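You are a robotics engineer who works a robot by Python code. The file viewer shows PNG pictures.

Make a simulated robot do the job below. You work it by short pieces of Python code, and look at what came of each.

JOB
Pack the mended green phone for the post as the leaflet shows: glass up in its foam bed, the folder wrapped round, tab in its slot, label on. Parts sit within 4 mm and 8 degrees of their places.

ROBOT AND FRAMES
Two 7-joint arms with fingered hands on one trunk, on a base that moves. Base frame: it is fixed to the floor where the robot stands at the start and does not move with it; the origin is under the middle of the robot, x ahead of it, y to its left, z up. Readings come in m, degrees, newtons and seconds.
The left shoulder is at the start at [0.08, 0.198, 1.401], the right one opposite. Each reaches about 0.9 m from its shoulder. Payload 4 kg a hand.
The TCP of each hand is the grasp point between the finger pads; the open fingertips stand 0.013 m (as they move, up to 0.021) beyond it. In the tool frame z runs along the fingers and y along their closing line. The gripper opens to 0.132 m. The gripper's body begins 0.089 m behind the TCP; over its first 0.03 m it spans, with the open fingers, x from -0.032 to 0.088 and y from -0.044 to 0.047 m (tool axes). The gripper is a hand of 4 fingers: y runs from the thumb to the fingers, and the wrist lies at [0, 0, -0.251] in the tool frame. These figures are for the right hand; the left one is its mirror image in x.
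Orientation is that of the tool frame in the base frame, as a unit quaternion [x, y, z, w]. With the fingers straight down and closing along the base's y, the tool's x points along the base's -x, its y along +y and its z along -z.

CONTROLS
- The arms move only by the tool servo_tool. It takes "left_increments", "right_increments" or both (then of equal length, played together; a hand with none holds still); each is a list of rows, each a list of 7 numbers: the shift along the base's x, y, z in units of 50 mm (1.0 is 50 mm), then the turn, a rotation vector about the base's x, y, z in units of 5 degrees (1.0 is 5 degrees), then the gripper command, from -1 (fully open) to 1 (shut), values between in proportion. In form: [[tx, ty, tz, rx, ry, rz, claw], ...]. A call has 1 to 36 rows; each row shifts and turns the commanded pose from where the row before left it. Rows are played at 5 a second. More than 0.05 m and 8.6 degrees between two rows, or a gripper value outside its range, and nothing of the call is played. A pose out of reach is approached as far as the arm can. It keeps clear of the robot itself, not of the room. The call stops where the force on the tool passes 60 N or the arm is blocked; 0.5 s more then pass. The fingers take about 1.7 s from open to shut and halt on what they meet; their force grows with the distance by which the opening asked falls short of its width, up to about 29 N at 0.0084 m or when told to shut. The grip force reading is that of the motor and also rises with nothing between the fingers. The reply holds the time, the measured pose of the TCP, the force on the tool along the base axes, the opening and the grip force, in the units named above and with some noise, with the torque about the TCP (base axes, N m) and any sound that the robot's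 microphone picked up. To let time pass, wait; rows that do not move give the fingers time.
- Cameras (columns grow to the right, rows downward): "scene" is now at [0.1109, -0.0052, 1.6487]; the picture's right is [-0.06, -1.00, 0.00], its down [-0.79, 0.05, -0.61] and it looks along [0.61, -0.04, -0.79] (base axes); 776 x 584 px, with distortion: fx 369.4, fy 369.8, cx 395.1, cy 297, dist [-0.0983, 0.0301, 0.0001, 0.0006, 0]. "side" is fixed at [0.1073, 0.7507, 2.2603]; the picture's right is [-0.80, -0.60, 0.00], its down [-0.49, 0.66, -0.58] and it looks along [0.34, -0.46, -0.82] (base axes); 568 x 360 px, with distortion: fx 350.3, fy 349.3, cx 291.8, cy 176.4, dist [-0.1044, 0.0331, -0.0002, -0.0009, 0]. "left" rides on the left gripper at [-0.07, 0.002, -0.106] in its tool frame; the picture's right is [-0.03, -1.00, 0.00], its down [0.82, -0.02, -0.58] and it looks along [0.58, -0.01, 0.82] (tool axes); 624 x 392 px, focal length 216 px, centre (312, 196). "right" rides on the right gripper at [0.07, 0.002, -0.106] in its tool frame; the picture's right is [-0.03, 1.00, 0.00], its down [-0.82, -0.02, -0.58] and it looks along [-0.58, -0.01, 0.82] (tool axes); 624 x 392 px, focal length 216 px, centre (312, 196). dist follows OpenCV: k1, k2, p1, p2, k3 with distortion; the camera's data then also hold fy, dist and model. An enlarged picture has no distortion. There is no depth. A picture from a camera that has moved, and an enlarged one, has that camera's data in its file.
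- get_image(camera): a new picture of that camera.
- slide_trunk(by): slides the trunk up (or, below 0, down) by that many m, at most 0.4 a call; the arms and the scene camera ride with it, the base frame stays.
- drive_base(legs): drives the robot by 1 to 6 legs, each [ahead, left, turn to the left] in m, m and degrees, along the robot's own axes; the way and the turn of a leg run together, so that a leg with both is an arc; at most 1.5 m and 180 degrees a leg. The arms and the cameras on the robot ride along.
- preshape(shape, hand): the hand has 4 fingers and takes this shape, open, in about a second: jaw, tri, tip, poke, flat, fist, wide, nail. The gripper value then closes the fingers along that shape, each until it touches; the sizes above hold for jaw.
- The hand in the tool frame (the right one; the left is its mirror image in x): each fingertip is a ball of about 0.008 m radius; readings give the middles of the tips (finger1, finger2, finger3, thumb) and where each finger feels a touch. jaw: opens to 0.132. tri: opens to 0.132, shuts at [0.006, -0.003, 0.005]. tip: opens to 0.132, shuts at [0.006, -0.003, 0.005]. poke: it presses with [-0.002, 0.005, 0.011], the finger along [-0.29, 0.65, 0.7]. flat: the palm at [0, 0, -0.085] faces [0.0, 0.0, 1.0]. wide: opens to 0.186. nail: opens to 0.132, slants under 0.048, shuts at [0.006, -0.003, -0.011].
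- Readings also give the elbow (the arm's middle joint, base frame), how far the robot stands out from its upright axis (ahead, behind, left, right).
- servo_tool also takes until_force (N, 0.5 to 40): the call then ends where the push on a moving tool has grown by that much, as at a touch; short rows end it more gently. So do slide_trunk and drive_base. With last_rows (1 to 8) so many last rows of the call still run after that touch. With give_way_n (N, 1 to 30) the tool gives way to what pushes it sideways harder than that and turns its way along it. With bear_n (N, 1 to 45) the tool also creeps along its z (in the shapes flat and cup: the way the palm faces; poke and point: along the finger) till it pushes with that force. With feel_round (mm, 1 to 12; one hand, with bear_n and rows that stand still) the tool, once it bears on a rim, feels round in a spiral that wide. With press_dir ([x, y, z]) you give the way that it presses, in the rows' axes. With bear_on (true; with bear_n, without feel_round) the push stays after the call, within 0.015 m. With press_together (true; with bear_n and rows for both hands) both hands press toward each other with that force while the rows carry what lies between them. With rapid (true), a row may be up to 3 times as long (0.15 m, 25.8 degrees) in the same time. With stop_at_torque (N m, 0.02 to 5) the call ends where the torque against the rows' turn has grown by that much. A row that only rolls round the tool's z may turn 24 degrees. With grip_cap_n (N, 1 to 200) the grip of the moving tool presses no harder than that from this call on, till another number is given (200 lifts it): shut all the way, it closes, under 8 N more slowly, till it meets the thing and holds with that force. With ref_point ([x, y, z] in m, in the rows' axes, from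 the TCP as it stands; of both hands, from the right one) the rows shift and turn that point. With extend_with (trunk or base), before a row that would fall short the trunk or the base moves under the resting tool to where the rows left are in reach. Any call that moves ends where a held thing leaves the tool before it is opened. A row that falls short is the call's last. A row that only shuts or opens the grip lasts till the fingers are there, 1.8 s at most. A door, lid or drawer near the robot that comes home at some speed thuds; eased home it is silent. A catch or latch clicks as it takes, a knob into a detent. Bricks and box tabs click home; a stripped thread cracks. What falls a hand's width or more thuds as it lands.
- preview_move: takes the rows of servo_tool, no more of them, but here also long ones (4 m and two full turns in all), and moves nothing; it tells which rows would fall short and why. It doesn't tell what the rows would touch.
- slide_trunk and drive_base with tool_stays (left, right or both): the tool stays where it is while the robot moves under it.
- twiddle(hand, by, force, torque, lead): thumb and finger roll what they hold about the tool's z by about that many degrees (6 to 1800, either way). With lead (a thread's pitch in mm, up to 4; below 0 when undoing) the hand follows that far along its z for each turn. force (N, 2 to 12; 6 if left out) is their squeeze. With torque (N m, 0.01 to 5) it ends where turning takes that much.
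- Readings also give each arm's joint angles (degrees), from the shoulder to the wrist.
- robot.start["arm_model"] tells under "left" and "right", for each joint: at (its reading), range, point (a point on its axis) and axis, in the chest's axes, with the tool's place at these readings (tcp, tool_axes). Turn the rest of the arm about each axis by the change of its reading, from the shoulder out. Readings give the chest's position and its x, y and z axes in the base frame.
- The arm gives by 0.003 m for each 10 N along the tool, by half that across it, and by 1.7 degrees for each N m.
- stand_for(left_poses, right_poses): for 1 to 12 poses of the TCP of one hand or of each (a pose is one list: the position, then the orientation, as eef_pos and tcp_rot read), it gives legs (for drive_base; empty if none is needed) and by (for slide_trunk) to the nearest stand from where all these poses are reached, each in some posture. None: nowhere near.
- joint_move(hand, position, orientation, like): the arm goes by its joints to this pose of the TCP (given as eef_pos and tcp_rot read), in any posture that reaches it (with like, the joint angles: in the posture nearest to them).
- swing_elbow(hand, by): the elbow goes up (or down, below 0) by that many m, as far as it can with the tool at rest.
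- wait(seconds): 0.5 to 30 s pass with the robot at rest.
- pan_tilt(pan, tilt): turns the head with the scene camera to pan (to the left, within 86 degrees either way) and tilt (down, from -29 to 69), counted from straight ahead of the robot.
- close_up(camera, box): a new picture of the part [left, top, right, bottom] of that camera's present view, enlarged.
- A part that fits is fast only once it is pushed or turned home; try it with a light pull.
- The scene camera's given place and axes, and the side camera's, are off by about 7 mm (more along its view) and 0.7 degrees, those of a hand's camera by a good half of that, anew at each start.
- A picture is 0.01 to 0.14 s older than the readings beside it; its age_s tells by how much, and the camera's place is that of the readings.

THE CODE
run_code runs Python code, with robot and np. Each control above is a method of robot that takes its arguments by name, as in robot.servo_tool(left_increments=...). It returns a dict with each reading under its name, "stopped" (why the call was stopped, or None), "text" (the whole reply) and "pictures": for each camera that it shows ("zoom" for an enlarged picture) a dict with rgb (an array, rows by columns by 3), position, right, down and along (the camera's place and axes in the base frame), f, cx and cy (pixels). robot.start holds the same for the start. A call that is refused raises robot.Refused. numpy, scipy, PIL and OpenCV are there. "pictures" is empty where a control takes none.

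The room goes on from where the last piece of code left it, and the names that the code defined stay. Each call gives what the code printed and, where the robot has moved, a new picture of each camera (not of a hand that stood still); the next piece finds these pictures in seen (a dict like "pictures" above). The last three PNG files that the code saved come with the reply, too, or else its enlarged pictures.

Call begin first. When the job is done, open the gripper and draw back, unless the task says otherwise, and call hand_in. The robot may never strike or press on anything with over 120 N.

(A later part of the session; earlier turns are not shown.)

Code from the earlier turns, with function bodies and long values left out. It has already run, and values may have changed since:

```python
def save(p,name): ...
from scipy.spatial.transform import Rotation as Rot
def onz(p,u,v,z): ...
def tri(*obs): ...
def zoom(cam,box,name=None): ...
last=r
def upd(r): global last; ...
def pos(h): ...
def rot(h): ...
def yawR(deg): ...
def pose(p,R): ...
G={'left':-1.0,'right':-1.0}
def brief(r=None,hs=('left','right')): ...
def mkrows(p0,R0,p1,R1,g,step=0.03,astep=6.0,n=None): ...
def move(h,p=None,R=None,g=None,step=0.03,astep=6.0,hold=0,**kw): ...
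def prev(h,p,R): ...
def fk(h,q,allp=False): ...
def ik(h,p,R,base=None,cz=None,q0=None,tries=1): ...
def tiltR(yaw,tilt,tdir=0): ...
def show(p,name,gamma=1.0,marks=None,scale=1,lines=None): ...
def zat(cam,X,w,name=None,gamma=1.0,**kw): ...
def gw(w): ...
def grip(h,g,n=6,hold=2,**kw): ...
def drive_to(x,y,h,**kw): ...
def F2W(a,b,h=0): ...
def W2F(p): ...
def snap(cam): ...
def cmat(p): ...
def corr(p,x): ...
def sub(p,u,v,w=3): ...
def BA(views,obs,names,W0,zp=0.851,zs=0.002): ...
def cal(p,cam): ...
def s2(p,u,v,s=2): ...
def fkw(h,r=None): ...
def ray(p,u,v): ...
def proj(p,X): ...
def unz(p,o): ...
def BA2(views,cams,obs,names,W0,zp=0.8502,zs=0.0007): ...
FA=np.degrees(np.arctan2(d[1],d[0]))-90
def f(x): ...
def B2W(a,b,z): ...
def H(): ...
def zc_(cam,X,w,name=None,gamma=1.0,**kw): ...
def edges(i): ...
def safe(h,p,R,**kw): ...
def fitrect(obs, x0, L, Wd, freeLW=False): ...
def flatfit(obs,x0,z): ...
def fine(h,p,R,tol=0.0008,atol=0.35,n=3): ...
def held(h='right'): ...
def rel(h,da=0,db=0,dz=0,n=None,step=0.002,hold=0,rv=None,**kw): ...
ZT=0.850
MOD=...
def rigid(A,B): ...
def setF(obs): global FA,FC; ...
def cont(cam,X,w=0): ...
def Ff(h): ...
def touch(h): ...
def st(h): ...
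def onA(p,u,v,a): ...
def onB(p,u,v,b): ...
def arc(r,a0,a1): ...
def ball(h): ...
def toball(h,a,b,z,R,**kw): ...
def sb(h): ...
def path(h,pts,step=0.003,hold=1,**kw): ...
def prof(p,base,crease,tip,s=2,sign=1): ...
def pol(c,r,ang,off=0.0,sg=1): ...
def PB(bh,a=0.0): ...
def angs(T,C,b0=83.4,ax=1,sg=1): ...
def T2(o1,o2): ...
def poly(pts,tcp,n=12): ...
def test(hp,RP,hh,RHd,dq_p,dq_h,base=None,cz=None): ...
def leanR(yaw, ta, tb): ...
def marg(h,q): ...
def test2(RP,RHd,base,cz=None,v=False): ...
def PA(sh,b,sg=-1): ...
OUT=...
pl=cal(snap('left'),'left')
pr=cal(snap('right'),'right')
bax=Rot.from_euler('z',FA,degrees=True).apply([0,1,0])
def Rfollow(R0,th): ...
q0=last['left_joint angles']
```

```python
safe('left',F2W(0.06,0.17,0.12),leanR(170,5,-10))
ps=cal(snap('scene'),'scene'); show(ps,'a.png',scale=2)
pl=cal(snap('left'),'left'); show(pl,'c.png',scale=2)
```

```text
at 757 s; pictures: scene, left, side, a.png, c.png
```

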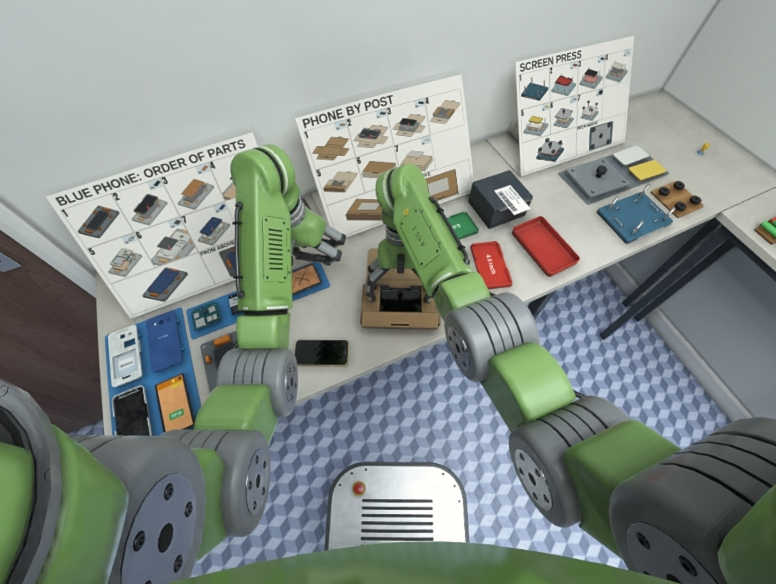

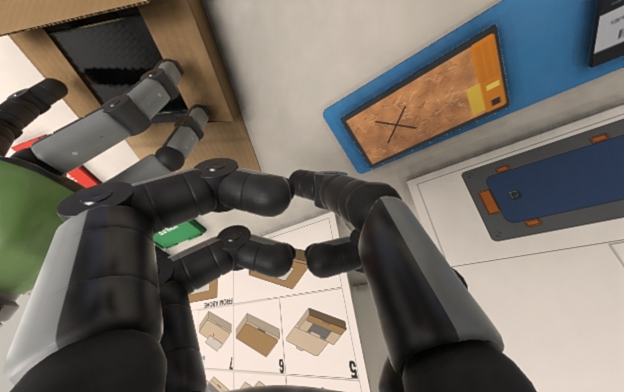

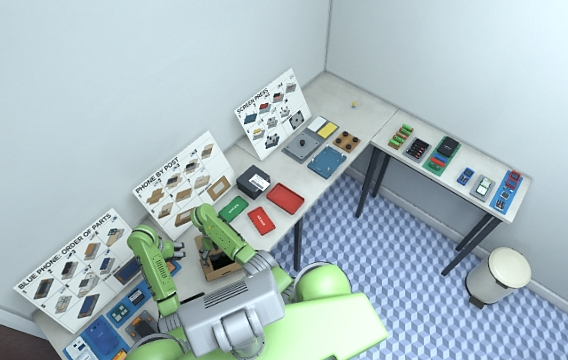

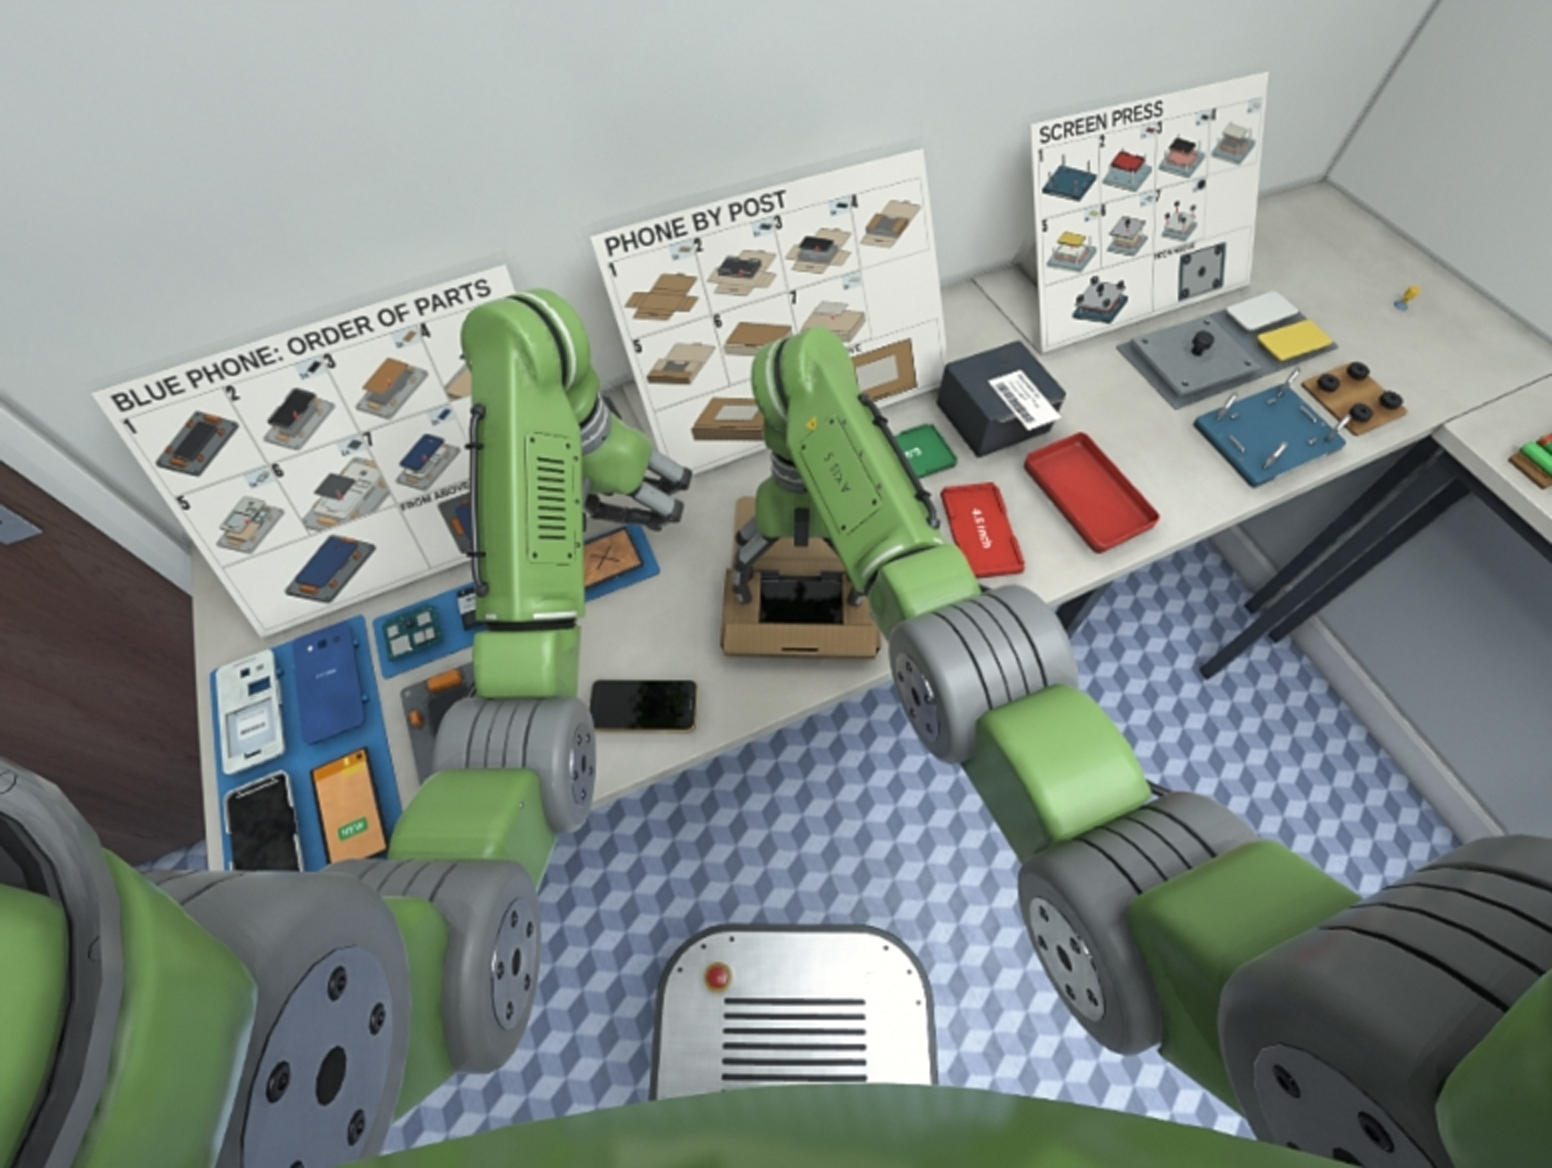

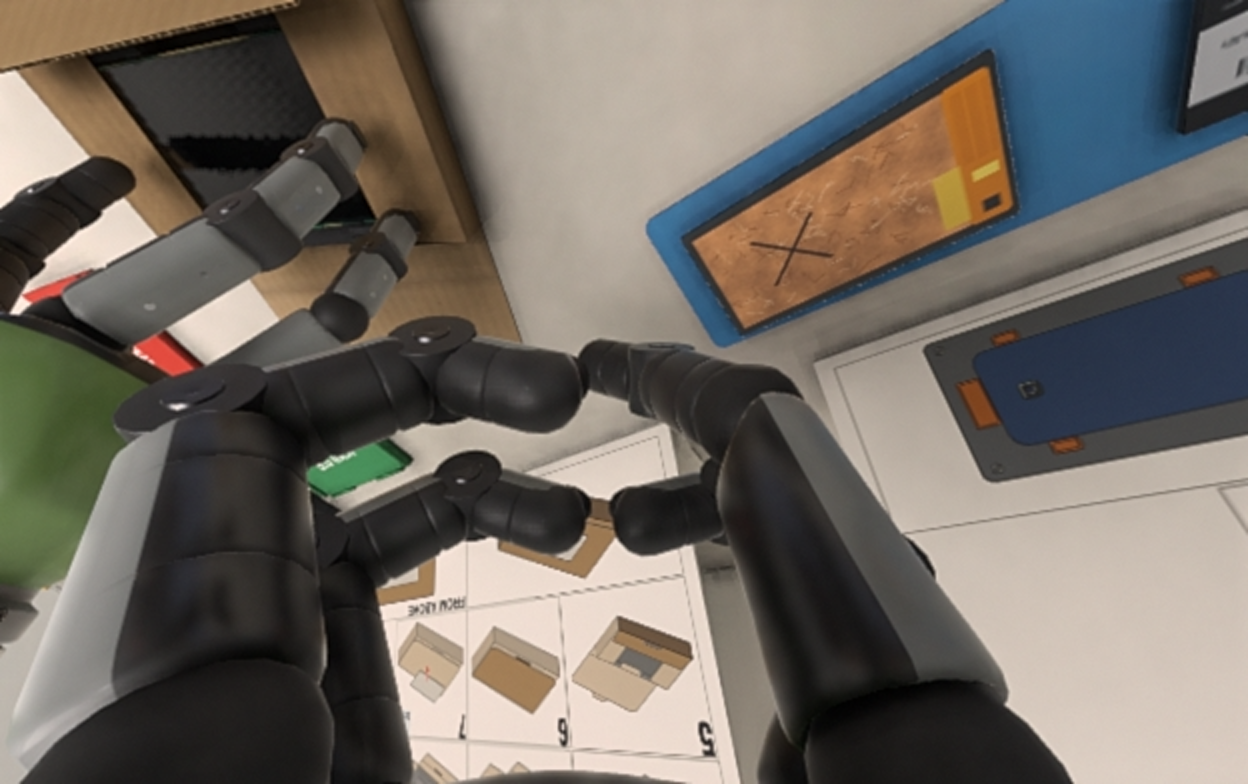

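```python
def onY(p,u,v,y):
    o,d=ray(p,u,v); return o+d*(y-o[1])/d[1]
bl=onz(pl,668/2,424/2,ZT); print('leaflet BL',bl.round(3),(W2F(bl)*1000).round())
for u,v in [(700,474),(760,452),(880,406),(930,389)]: X=onz(ps,u/2,v/2,ZT); print(X.round(3),(W2F(X)*1000).round())
o,d=ray(ps,590/2,235/2)
for t in np.linspace(0.85,1.0,7): print((o+d*t).round(3))
print('left edge',[onY(pl,u/2,v/2,bl[1]).round(3) for u,v in [(700,565),(735,780)]])
for u,v in [(412,461),(392,440),(335,502)]: X=onz(pl,u/2,v/2,ZT+0.004); print('green',X.round(3),(W2F(X)*1000).round())
for u,v in [(957,464),(934,424)]: X=onz(ps,u/2,v/2,ZT+0.004); print('green',X.round(3),(W2F(X)*1000).round())
```

```text
leaflet BL [0.915 0.544 0.85 ] [201. 166.   0.]
[0.905 0.505 0.85 ] [210. 127.  -0.]
[0.902 0.42  0.85 ] [247.  50.   0.]
[0.901 0.237 0.85 ] [ 331. -113.    0.]
[0.897 0.157 0.85 ] [ 365. -185.    0.]
[1.018 0.548 1.141]
[1.039 0.544 1.127]
[1.059 0.54  1.114]
[1.08  0.536 1.1  ]
[1.101 0.532 1.087]
[1.121 0.528 1.073]
[1.142 0.525 1.06 ]
left edge [array([0.962, 0.544, 0.928]), array([1.   , 0.544, 1.02 ])]
green [0.849 0.328 0.854] [243. -56.   4.]
green [0.824 0.336 0.854] [216. -61.   4.]
green [0.851 0.185 0.854] [ 311. -182.    4.]
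green [0.764 0.202 0.854] [ 226. -207.    4.]
green [0.836 0.191 0.854] [ 295. -183.    4.]
at 757 s; pictures: none, as the robot has not moved
```

```python
e,q,pts=ik('right',F2W(0.18,-0.037,0.01),leanR(90,-15,0),q0=[0,30,20,50,135,137,-20]); print(e,q)
toball('left',-0.02,0.19,0.13,leanR(100,0,-10))
toball('left',-0.10,0.17,0.14,leanR(30,5,-5))
toball('left',-0.14,0.08,0.12,leanR(-40,25,0))
RLP=leanR(-60,35,0)
toball('left',-0.09,0.0,0.065,RLP)
toball('left',-0.066,0.0,0.054,RLP,hold=1); sb('left')
pts=[PA(pol((52,27.5),28,t),0.0) for t in (85,100,110,120,130,140,150)]
r=path('left',pts,step=0.003,until_force=4); sb('left'); st('right')
z=zc_('scene',F2W(0.0,0.0,0.02),150,'a.png',gamma=0.8)
print(last['left_joint angles'])
```

```text
0.3331 [-14.  68. -12.  19. 159.  85. -11.]
left ball [-67.3   1.2  54.6] F [ 0.3 -0.3 -0.1] []  []
left ball [-26.7  -1.8  41.2] F [ 0.3 -0.2  1.3] ['left_touch: [-, -, -, [-0.0019, 0.001, 0.0155]]']  []
right [24.  -0.5 43.7] F [-1.2 -0.2 13.2] w 0.1038 ['right_touch: [[0.0227, 0.064, 0.0134], -, -, [0.0233, -0.0655, 0.0126]]']  []
[-38.6, -29.6, 49.3, 82.0, 132.7, 87.8, -136.1]
at 772 s; pictures: scene, left, side, a.png
```

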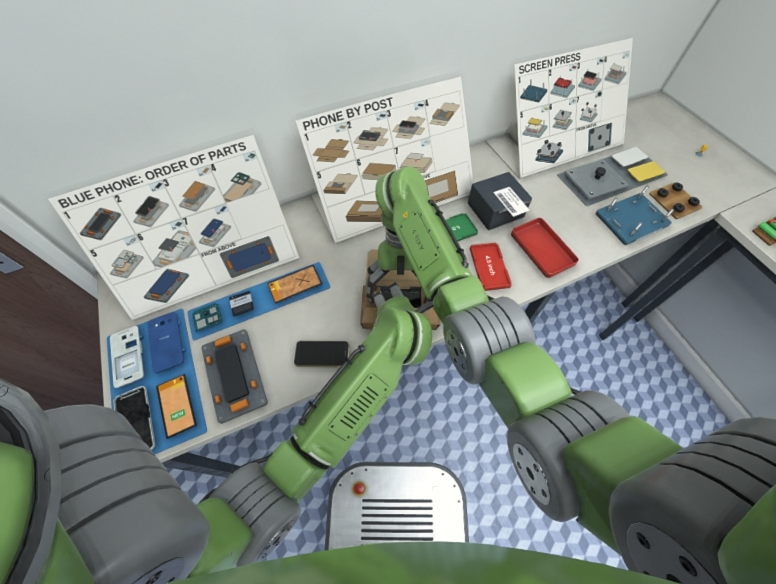

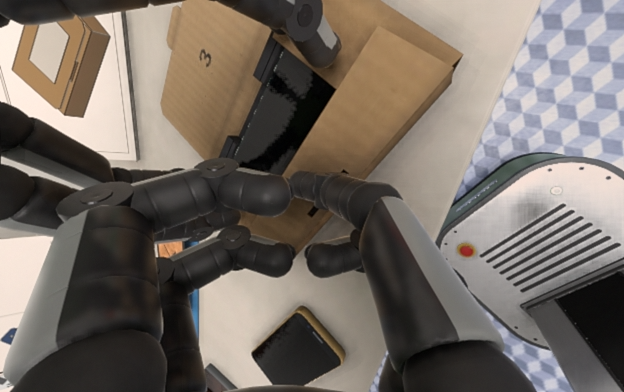

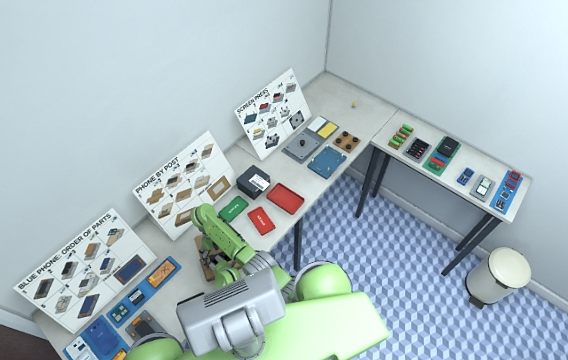

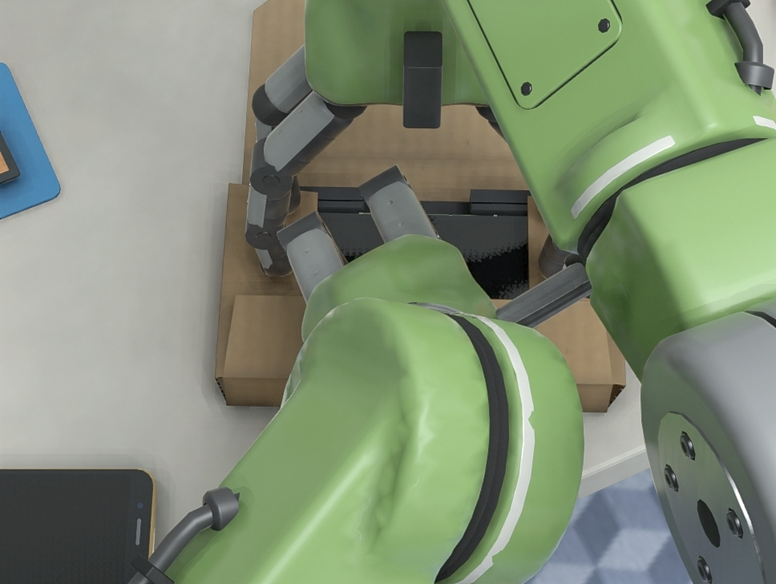

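```python
poses={'Rfar':('right',F2W(0.178,-0.037,0.01),leanR(90,-15,0),[-10,40,10,40,140,100,-15]),
'Rfar2':('right',F2W(0.11,-0.037,0.10),leanR(90,25,0),[-10,20,30,60,140,120,-15]),
'Rpinch':('right',F2W(0.06,-0.055,0.11),leanR(90,0,20),[0,0,40,60,135,137,-20]),
'Ltab':('left',F2W(0.07,0.0,0.125),leanR(90,0,-15),[-15,20,30,50,134,128,-37]),
'Lfront':('left',F2W(-0.027,0.0,0.04),leanR(-60,35,0),last['left_joint angles']),
'Rclose':('right',F2W(0.0,-0.02,0.045),leanR(90,-10,10),[0,0,40,60,135,137,-20])}
for base in [(0.215,0.722,-27.8),(0.25,0.703,-27.8),(0.26,0.66,-15),(0.27,0.62,-10),(0.27,0.58,0),(0.28,0.62,0)]:
  for cz in (1.36,1.30,1.26):
    o=[]
    for k,(h,p,R_,q0) in poses.items():
        e,q,pts=ik(h,p,R_,q0=q0,cz=cz,base=base); o.append(f'{k}:{e:.2f}/{marg(h,q):.0f}')
    print(base,cz,' '.join(o))
```

```text
(0.215, 0.722, -27.8) 1.36 Rfar:0.33/5 Rfar2:0.00/28 Rpinch:0.00/14 Ltab:0.00/21 Lfront:0.00/31 Rclose:0.00/24
(0.215, 0.722, -27.8) 1.3 Rfar:0.25/10 Rfar2:0.00/34 Rpinch:0.00/16 Ltab:0.00/15 Lfront:0.00/27 Rclose:0.00/14
(0.215, 0.722, -27.8) 1.26 Rfar:0.21/14 Rfar2:0.00/36 Rpinch:0.00/10 Ltab:0.00/10 Lfront:0.00/22 Rclose:0.00/9
(0.25, 0.703, -27.8) 1.36 Rfar:0.19/9 Rfar2:0.00/31 Rpinch:0.00/17 Ltab:0.00/20 Lfront:0.00/31 Rclose:0.00/22
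(0.25, 0.703, -27.8) 1.3 Rfar:0.11/14 Rfar2:0.00/37 Rpinch:0.00/12 Ltab:0.00/10 Lfront:0.00/28 Rclose:0.00/11
(0.25, 0.703, -27.8) 1.26 Rfar:0.07/14 Rfar2:0.00/32 Rpinch:0.00/8 Ltab:0.00/6 Lfront:0.00/25 Rclose:0.00/7
(0.26, 0.66, -15) 1.36 Rfar:0.00/19 Rfar2:0.00/36 Rpinch:0.00/19 Ltab:0.00/21 Lfront:0.00/31 Rclose:0.00/18
(0.26, 0.66, -15) 1.3 Rfar:0.00/23 Rfar2:0.00/33 Rpinch:0.00/9 Ltab:0.00/11 Lfront:0.00/27 Rclose:0.00/8
(0.26, 0.66, -15) 1.26 Rfar:0.00/17 Rfar2:0.00/26 Rpinch:0.00/5 Ltab:0.00/7 Lfront:0.00/22 Rclose:0.00/5
(0.27, 0.62, -10) 1.36 Rfar:0.00/25 Rfar2:0.00/40 Rpinch:0.00/18 Ltab:0.00/18 Lfront:0.00/26 Rclose:0.00/18
(0.27, 0.62, -10) 1.3 Rfar:0.00/24 Rfar2:0.00/29 Rpinch:0.00/8 Ltab:0.00/9 Lfront:0.00/23 Rclose:0.00/7
(0.27, 0.62, -10) 1.26 Rfar:0.00/18 Rfar2:0.00/23 Rpinch:0.00/4 Ltab:0.00/6 Lfront:0.00/19 Rclose:0.00/4
(0.27, 0.58, 0) 1.36 Rfar:0.00/27 Rfar2:0.00/39 Rpinch:0.00/18 Ltab:0.00/19 Lfront:0.00/22 Rclose:0.00/18
(0.27, 0.58, 0) 1.3 Rfar:0.00/20 Rfar2:0.00/26 Rpinch:0.00/7 Ltab:0.00/10 Lfront:0.00/18 Rclose:0.00/7
(0.27, 0.58, 0) 1.26 Rfar:0.00/17 Rfar2:0.00/20 Rpinch:0.00/3 Ltab:0.00/7 Lfront:0.00/13 Rclose:0.00/3
(0.28, 0.62, 0) 1.36 Rfar:0.00/27 Rfar2:0.00/41 Rpinch:0.00/15 Ltab:0.00/22 Lfront:0.00/27 Rclose:0.00/16
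(0.28, 0.62, 0) 1.3 Rfar:0.00/20 Rfar2:0.00/28 Rpinch:0.00/6 Ltab:0.00/12 Lfront:0.00/22 Rclose:0.00/7
(0.28, 0.62, 0) 1.26 Rfar:0.00/17 Rfar2:0.00/21 Rpinch:0.00/1 Ltab:0.00/8 Lfront:0.00/17 Rclose:0.00/3
at 772 s; pictures: none, as the robot has not moved
```

```python
r=rel('right',0,0,0.016,step=0.002); r=rel('right',0.02,0,0.06,step=0.012,hold=1); st('right')
r=rel('left',-0.001,0,0.003,step=0.0015,hold=1); sb('left')
r=drive_to(0.26,0.62,-27.8,tool_stays='both'); print(r['stopped'],last['robot x, y, heading']); sb('left')
r=drive_to(0.26,0.62,-10,tool_stays='both'); print(r['stopped'],last['robot x, y, heading'],last['chest position']); sb('left'); st('right')
r=upd(robot.pan_tilt(pan=-8,tilt=60))
```

```text
right [ 39.4  -1.  111.3] F [-0.1  0.2 -0.5] w 0.104 []  []
left ball [-27.4  -0.3  44. ] F [0.  0.4 1.1] ['left_touch: [-, -, -, [-0.002, 0.0005, 0.0162]]']  []
None [0.2634, 0.6214, -27.6]
left ball [-29.9  -1.8  43.9] F [-0.3 -0.5  1.1] ['left_touch: [-, -, -, [-0.0018, 0.0016, 0.0146]]']  []
None [0.2586, 0.6142, -10.2] [0.2594, 0.6179, 1.3667]
left ball [-29.2  -2.6  44.5] F [-0.7  0.9  0.9] ['left_touch: [-, -, -, [-0.0016, 0.0025, 0.0146]]']  []
right [ 38.9  -2.1 113.5] F [-0.5 -0.4  0.6] w 0.104 []  []
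at 784 s; pictures: scene, right, left, side
```

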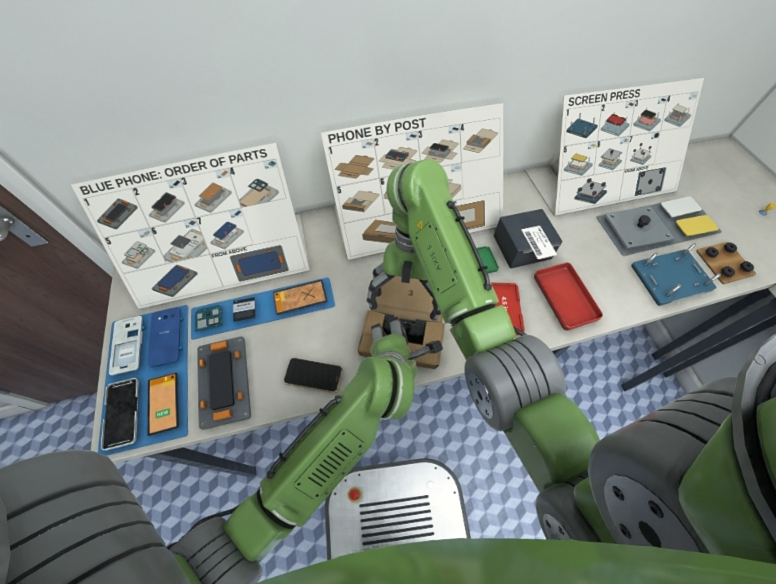

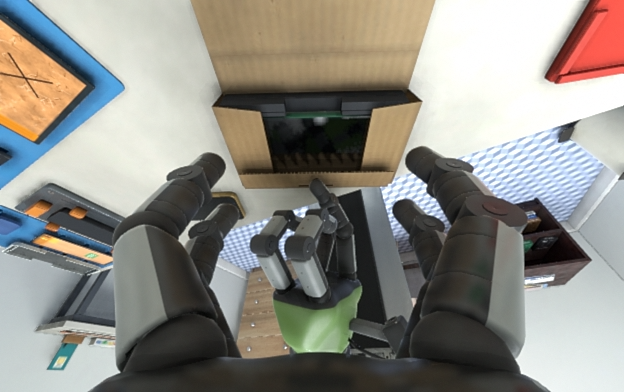

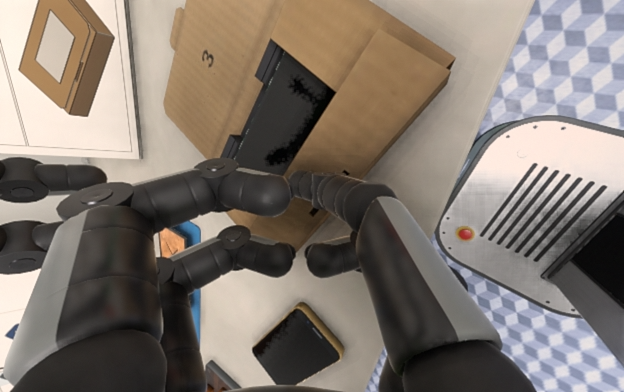

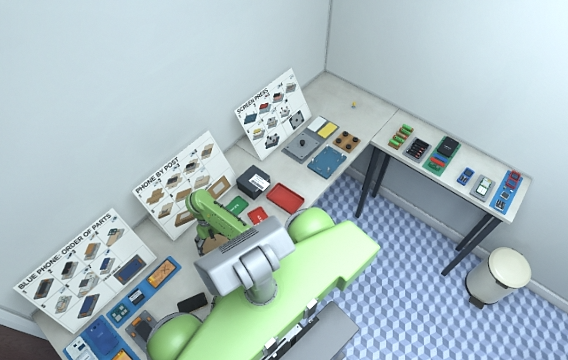

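```python
r=path('left',[(-0.025,0.0,0.038)],step=0.0015,until_force=3); sb('left')
r=upd(robot.servo_tool(left_increments=[[0]*6+[1]]*8,bear_n=10,bear_on=True,press_dir=[0,0,-1])); sb('left')
safe('right',F2W(0.10,-0.03,0.11),leanR(150,-10,0))
r=upd(robot.preshape(shape='poke',hand='right')); G['right']=1
RF=leanR(90,-15,0)
toball('right',0.15,-0.04,0.09,leanR(100,-12,0))
toball('right',0.182,-0.040,0.05,RF,hold=1); sb('right'); sb('left')
print(last['right_joint angles'])
pr=cal(snap('right'),'right'); show(pr,'b.png',scale=2,lines=[OUT])
z=zc_('scene',F2W(0.08,0.0,0.02),190,'a.png',gamma=0.8,lines=[OUT])
```

```text
left ball [-25.4   0.9  37.9] F [-0.  -0.4  0.9] ['left_touch: [-, -, -, [-0.0015, -0.0001, 0.0157]]']  []
left ball [-26.5  -0.2  31.1] F [-1.7 -1.1  9.2] ['left_touch: [-, -, -, [0.0021, 0.0003, 0.0088]]']  []
right ball [181.9 -39.2  50.7] F [-0.  -0.6 -0.4] []  []
left ball [-24.4   0.7  35.3] F [-0.9  2.2  9.6] ['left_touch: [-, -, -, [0.0043, -0.0017, 0.0134]]']  []
[-3.1, 34.9, 19.9, 39.4, 132.9, 138.0, -31.2]
at 794 s; pictures: scene, right, left, side, b.png, a.png
```

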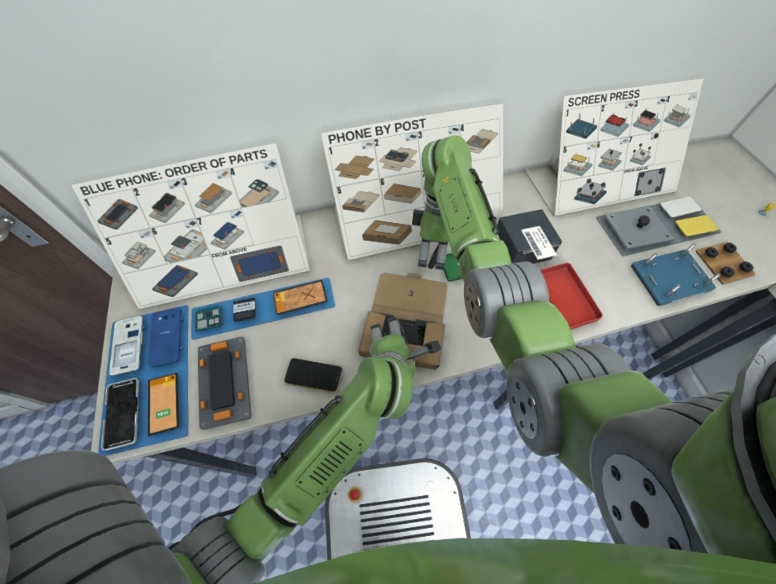

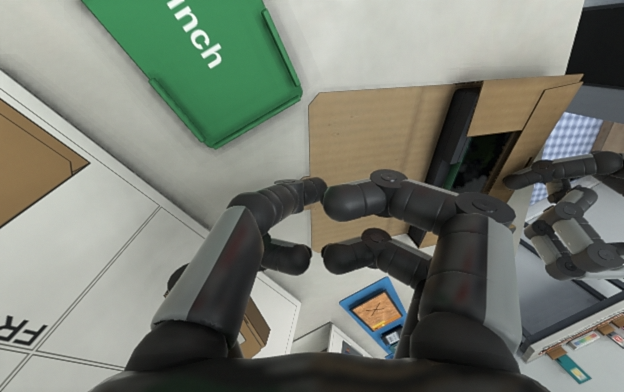

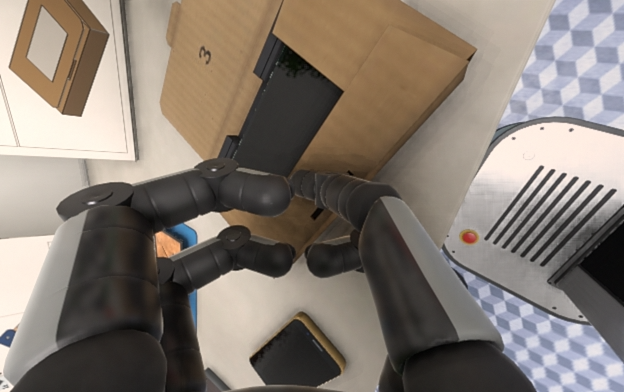

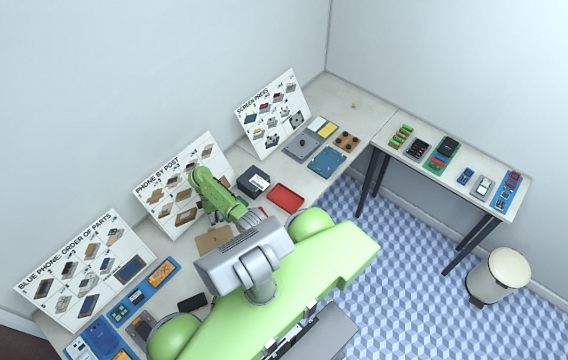

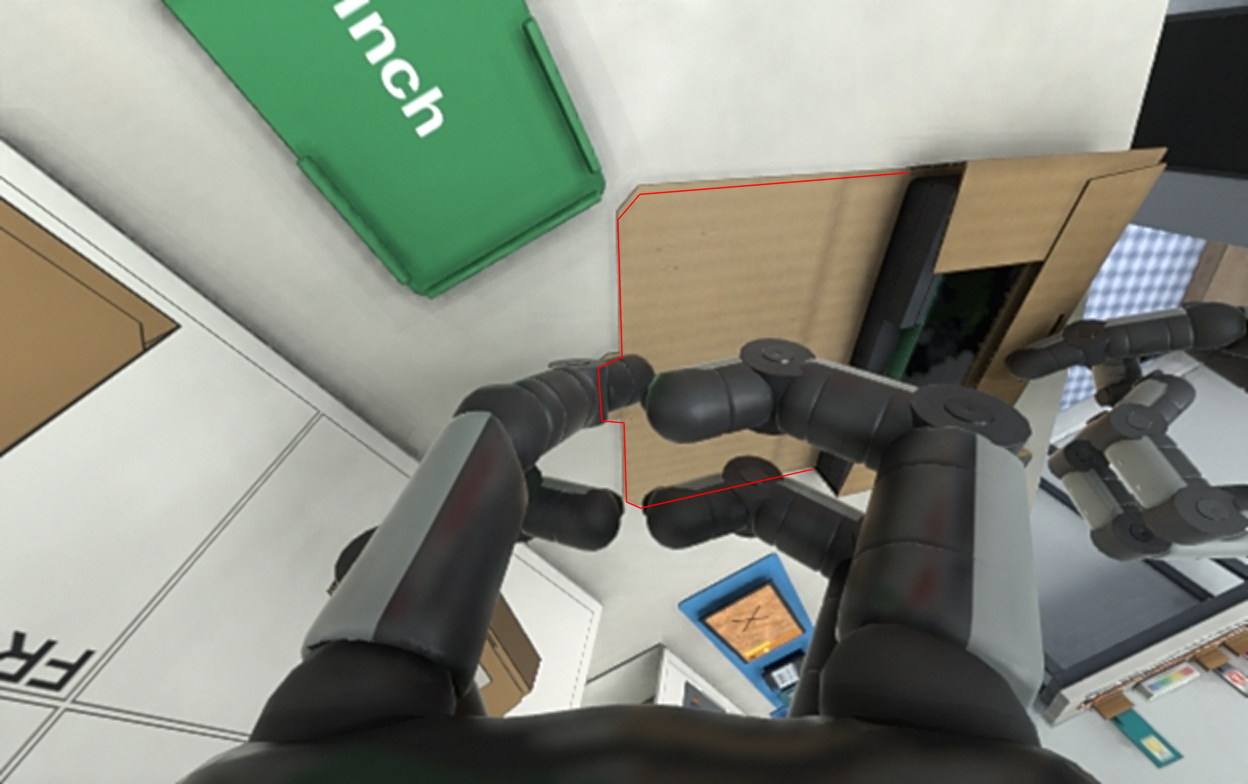

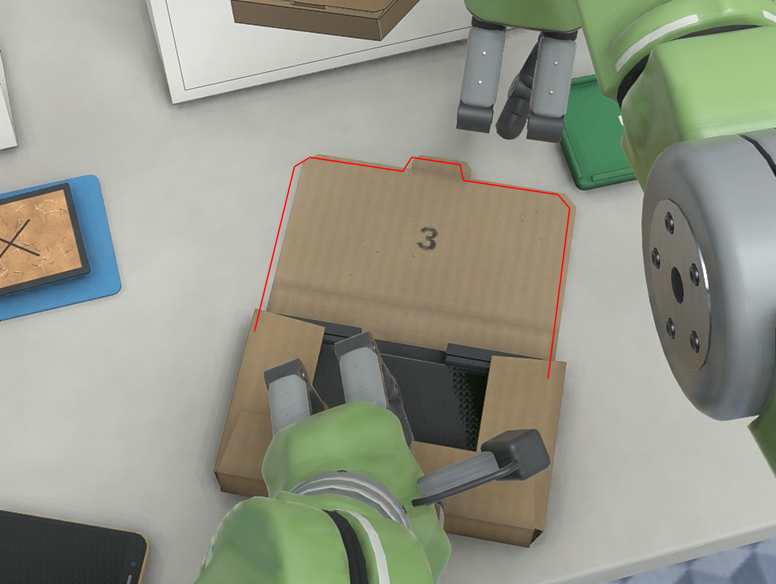

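```python
MOD['BL']=(49.4,83.4); MOD['BR']=(49.4,-83.4)
setF([('lidL',(z,316,155)),('lidL2',(z,299,165)),('lidR',(z,564,194)),('lidR2',(z,576,208)),('lidR',(pr,617/2,208/2)),('lidR2',(pr,639/2,184/2)),('BR',(pr,910/2,168/2))])
OUTF=[(0.0494,0.0834),(0.162,0.0832),(0.1702,0.0753),(0.1702,0.0184),(0.181,0.0148),(0.181,-0.0148),(0.1702,-0.0184),(0.1702,-0.0753),(0.162,-0.0832),(0.0494,-0.0834)]
RF=leanR(90,-15,0)
toball('right',0.182,-0.038,0.017,RF,step=0.008,hold=1); sb('right')
r=rel('right',0,0,-0.010,step=0.001,until_force=2.0); sb('right')
r=upd(robot.servo_tool(right_increments=[[0]*6+[1]]*5,bear_n=2.5,press_dir=[0,0,-1])); sb('right')
for i in range(3):
    r=rel('right',-0.005,0,0,step=0.001,until_force=3.0); sb('right')
    if r['stopped'] or Ff('right')[0]>3: break
sb('left')
zr=zc_('right',F2W(0.17,-0.04,0.005),200,'b.png',gamma=0.7,scale=2)
```

```text
folder [0.6606 0.4888 0.851 ] -28.42 res 0.9
right ball [183.2 -38.4  17.9] F [ 0.7 -0.2  0.2] []  []
right ball [182.4 -40.    9.7] F [-0.6 -0.1  0.5] ['right_touch: [-, -, -, [0.0022, 0.0005, 0.0156]]'] stopped in row 9 (right hand): the force on the tool changed []
right ball [183.  -38.8   9.7] F [0.1 0.9 2. ] ['right_touch: [-, -, -, [0.0011, 0.0008, 0.0149]]']  []
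right ball [179.1 -39.3  11.4] F [0.8 0.3 4.4] ['right_touch: [-, -, -, [0.0013, 0.0, 0.0164]]']  []
right ball [173.5 -39.8  11.3] F [ 2.4 -1.9  4.5] ['right_touch: [-, -, -, [0.0007, 0.0008, 0.0164]]']  []
right ball [173.1 -40.1  11.1] F [ 2.8 -0.5  1.3] ['right_touch: [-, -, -, [0.0001, -0.0007, 0.0153]]'] stopped in row 5 (right hand): the force on the tool changed []
left ball [-25.8   1.6  33.7] F [-0.3  0.8 12. ] ['left_touch: [-, -, -, [0.0044, 0.0, 0.0135]]'] stopped in row 5 (right hand): the force on the tool changed []
at 803 s; pictures: scene, right, side, b.png
```

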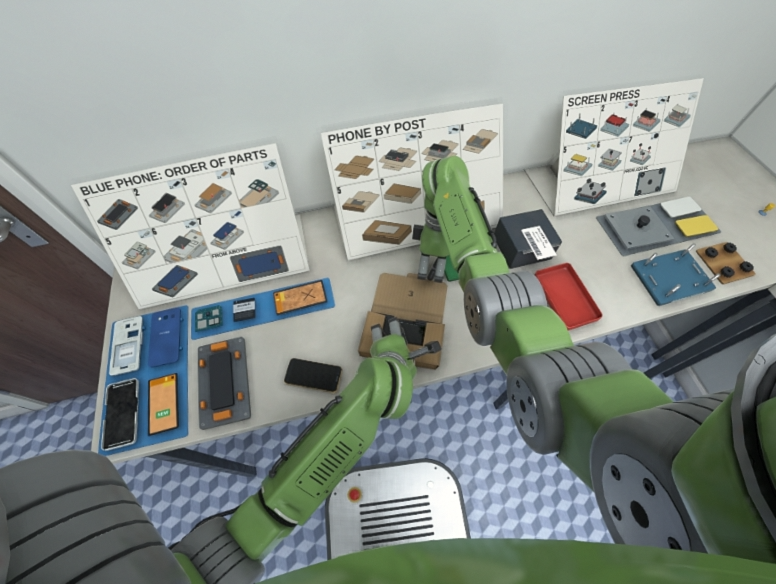

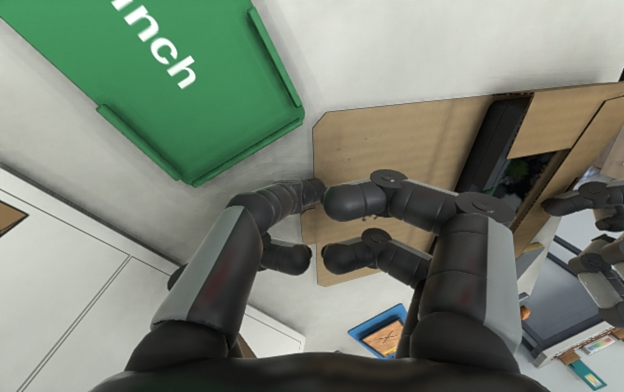

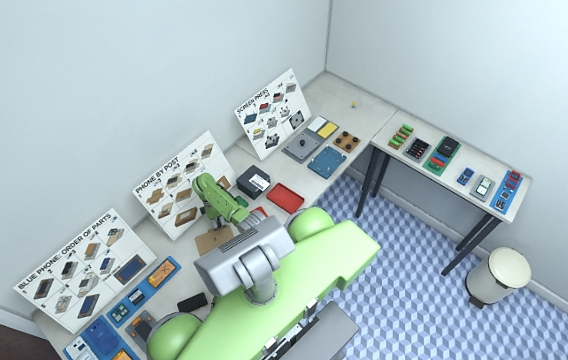

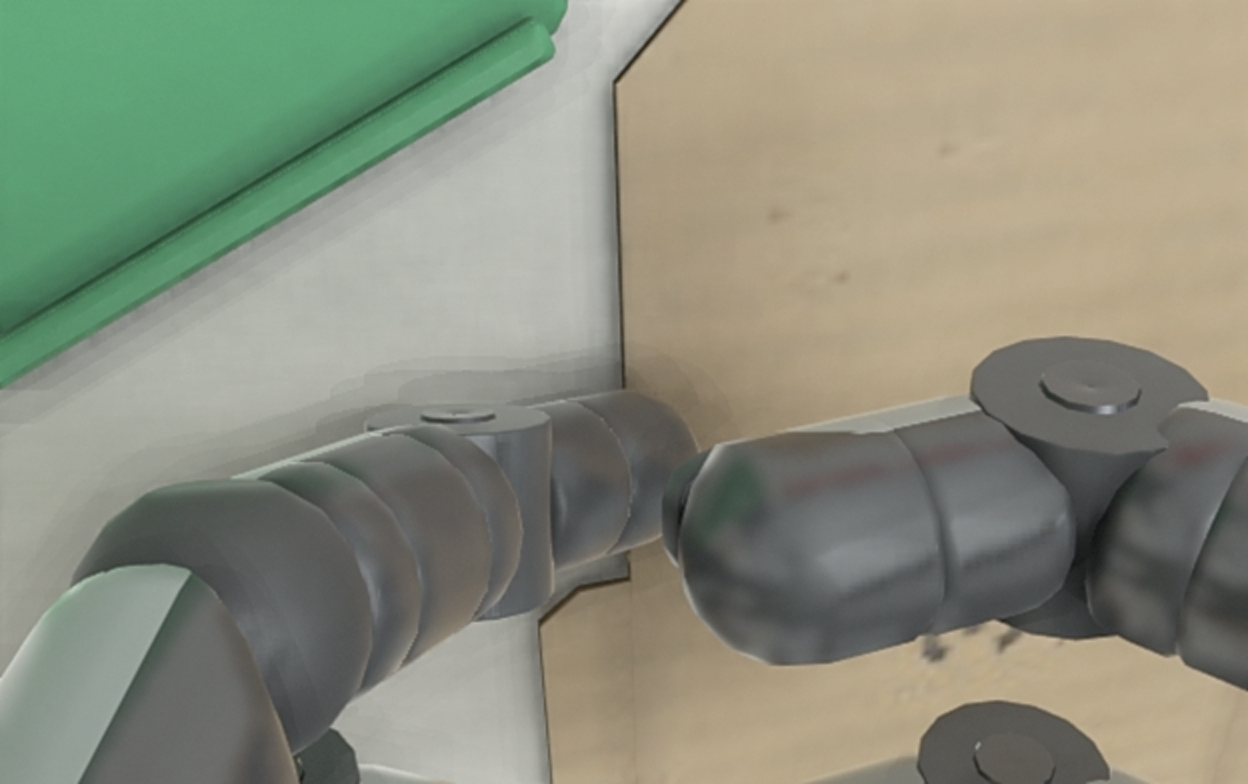

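```python
bax=Rot.from_euler('z',FA,degrees=True).apply([0,1,0])
def swing(h,c,deg,step=1.5,hold=1,shift=(0,0,0),**kw):
    n=int(np.ceil(abs(deg)/step)); ref=F2W(*c)-pos(h)
    d=Rot.from_euler('z',FA,degrees=True).apply(shift)
    rows=[list(map(float,d/n/0.05))+list(map(float,-bax*deg/n/5))+[G[h]]]*n+[[0]*6+[G[h]]]*hold
    return upd(robot.servo_tool(**{h+'_increments':rows},ref_point=list(map(float,ref)),**kw))
r=rel('right',-0.001,0,0,step=0.0005,hold=1); sb('right')
for d in (5,10,15):
    r=swing('right',(0.0792,-0.04,0.001),d); sb('right')
    if not touch('right'): break
sb('left')
pr=cal(snap('right'),'right'); show(pr,'b.png',scale=2)
z=zc_('scene',F2W(0.08,0.0,0.02),190,'a.png',gamma=0.8)
```

```text
right ball [173.6 -39.8  10.9] F [ 5.8 -0.8  3.7] ['right_touch: [-, -, -, [0.001, 0.0001, 0.0145]]']  []
right ball [171.6 -39.1  17.5] F [ 5.7 -1.9  0.7] ['right_touch: [-, -, -, [0.0006, -0.0015, 0.0152]]']  []
right ball [167.2 -40.8  32.9] F [ 5.6 -0.9  0.3] ['right_touch: [-, -, -, [-0.0006, -0.0008, 0.0146]]']  []
right ball [158.3 -41.3  56.8] F [ 6.4 -1.1  3.1] ['right_touch: [-, -, -, [-0.0004, 0.0, 0.0147]]']  []
left ball [-26.4   1.8  33.9] F [-4.9 -0.7  9.6] ['left_touch: [-, -, -, [0.0046, -0.0002, 0.013]]']  []
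at 810 s; pictures: scene, right, side, b.png, a.png
```

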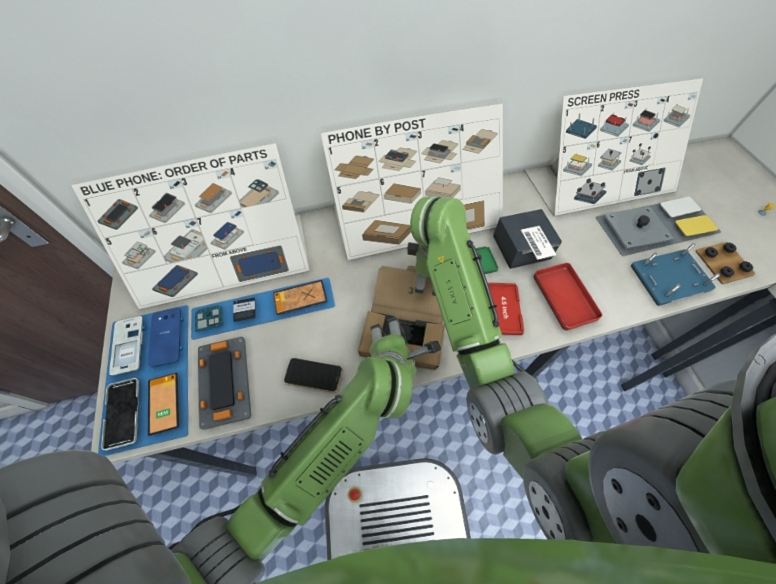

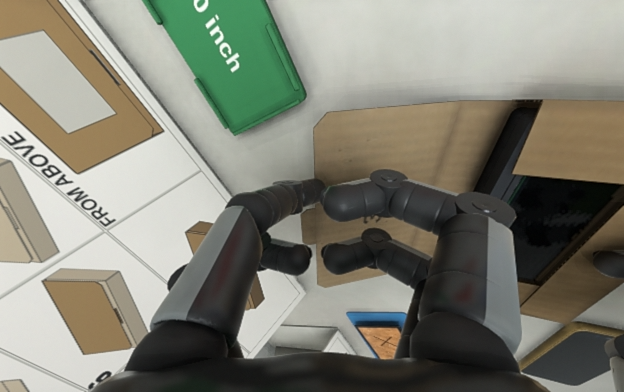

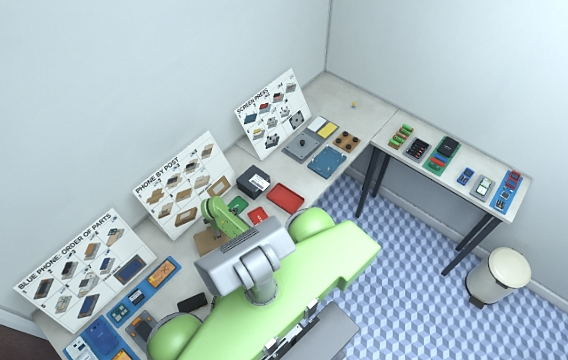

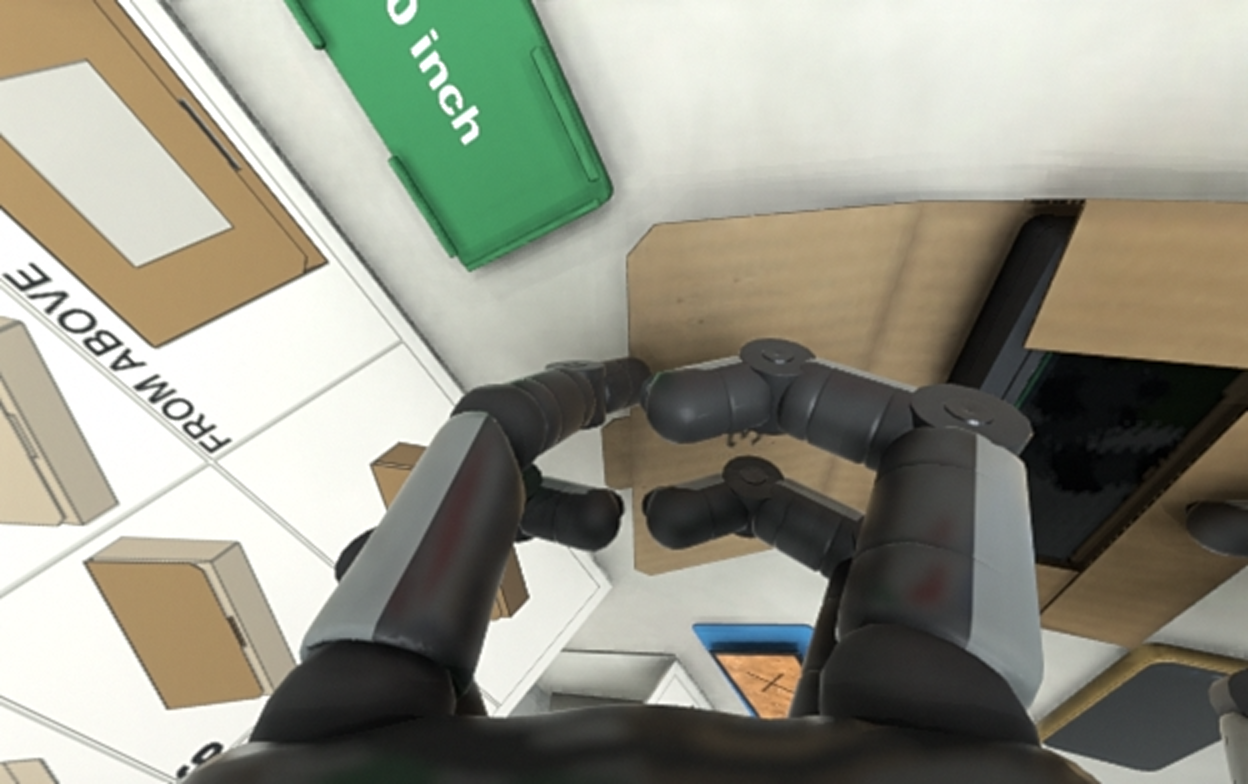

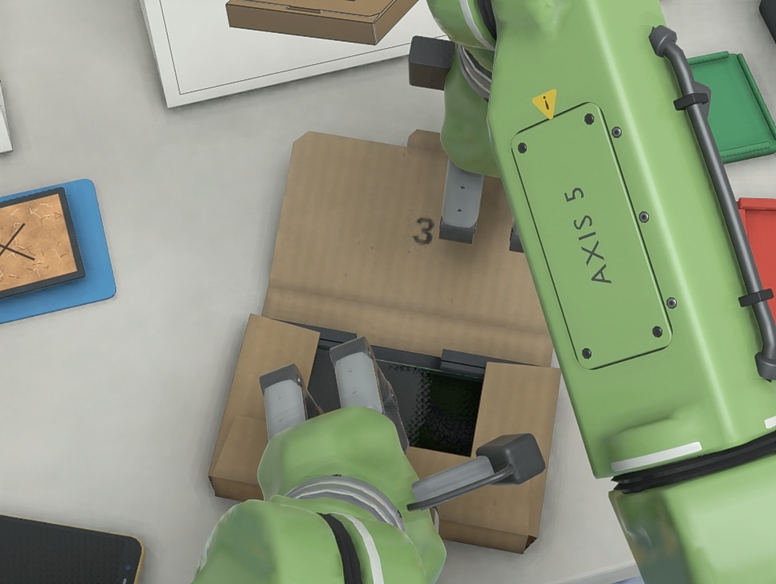

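```python
r=swing('right',(0.0792,-0.04,0.001),10,shift=(0.0006,0,0.0004)); sb('right')
if touch('right'):
    r=swing('right',(0.0792,-0.04,0.001),10); sb('right')
for t0,t1 in [(50,58),(58,66)]:
    if not touch('right') or r['stopped']: break
    da,dz=arc(0.091,t0,t1); r=rel('right',da,0,dz,step=0.003,hold=1); sb('right')
sb('left')
pr=cal(snap('right'),'right'); show(pr,'b.png',scale=2)
pl=cal(snap('left'),'left'); show(pl,'c.png',scale=2)
z=zc_('scene',F2W(0.08,0.0,0.02),190,'a.png',gamma=0.8)
```

```text
right ball [145.8 -41.   69.4] F [ 5.2 -0.1  2.8] ['right_touch: [-, -, -, [-0.0005, 0.0019, 0.0143]]']  []
right ball [132.1 -40.8  80.2] F [ 2.2 -1.1  2.4] ['right_touch: [-, -, -, [0.0002, 0.0009, 0.0137]]']  []
right ball [122.3 -39.5  87.9] F [ 3.  -0.2  3. ] ['right_touch: [-, -, -, [-0.0012, 0.0023, 0.0123]]']  []
right ball [109.2 -38.6  93.1] F [ 1.9 -0.2  2.6] ['right_touch: [-, -, -, [-0.0011, 0.0009, 0.0153]]']  []
left ball [-26.9   1.7  35.2] F [-1.2 -0.2 10.2] ['left_touch: [-, -, -, [0.0044, -0.0003, 0.0119]]']  []
at 817 s; pictures: scene, right, side, b.png, c.png, a.png
```

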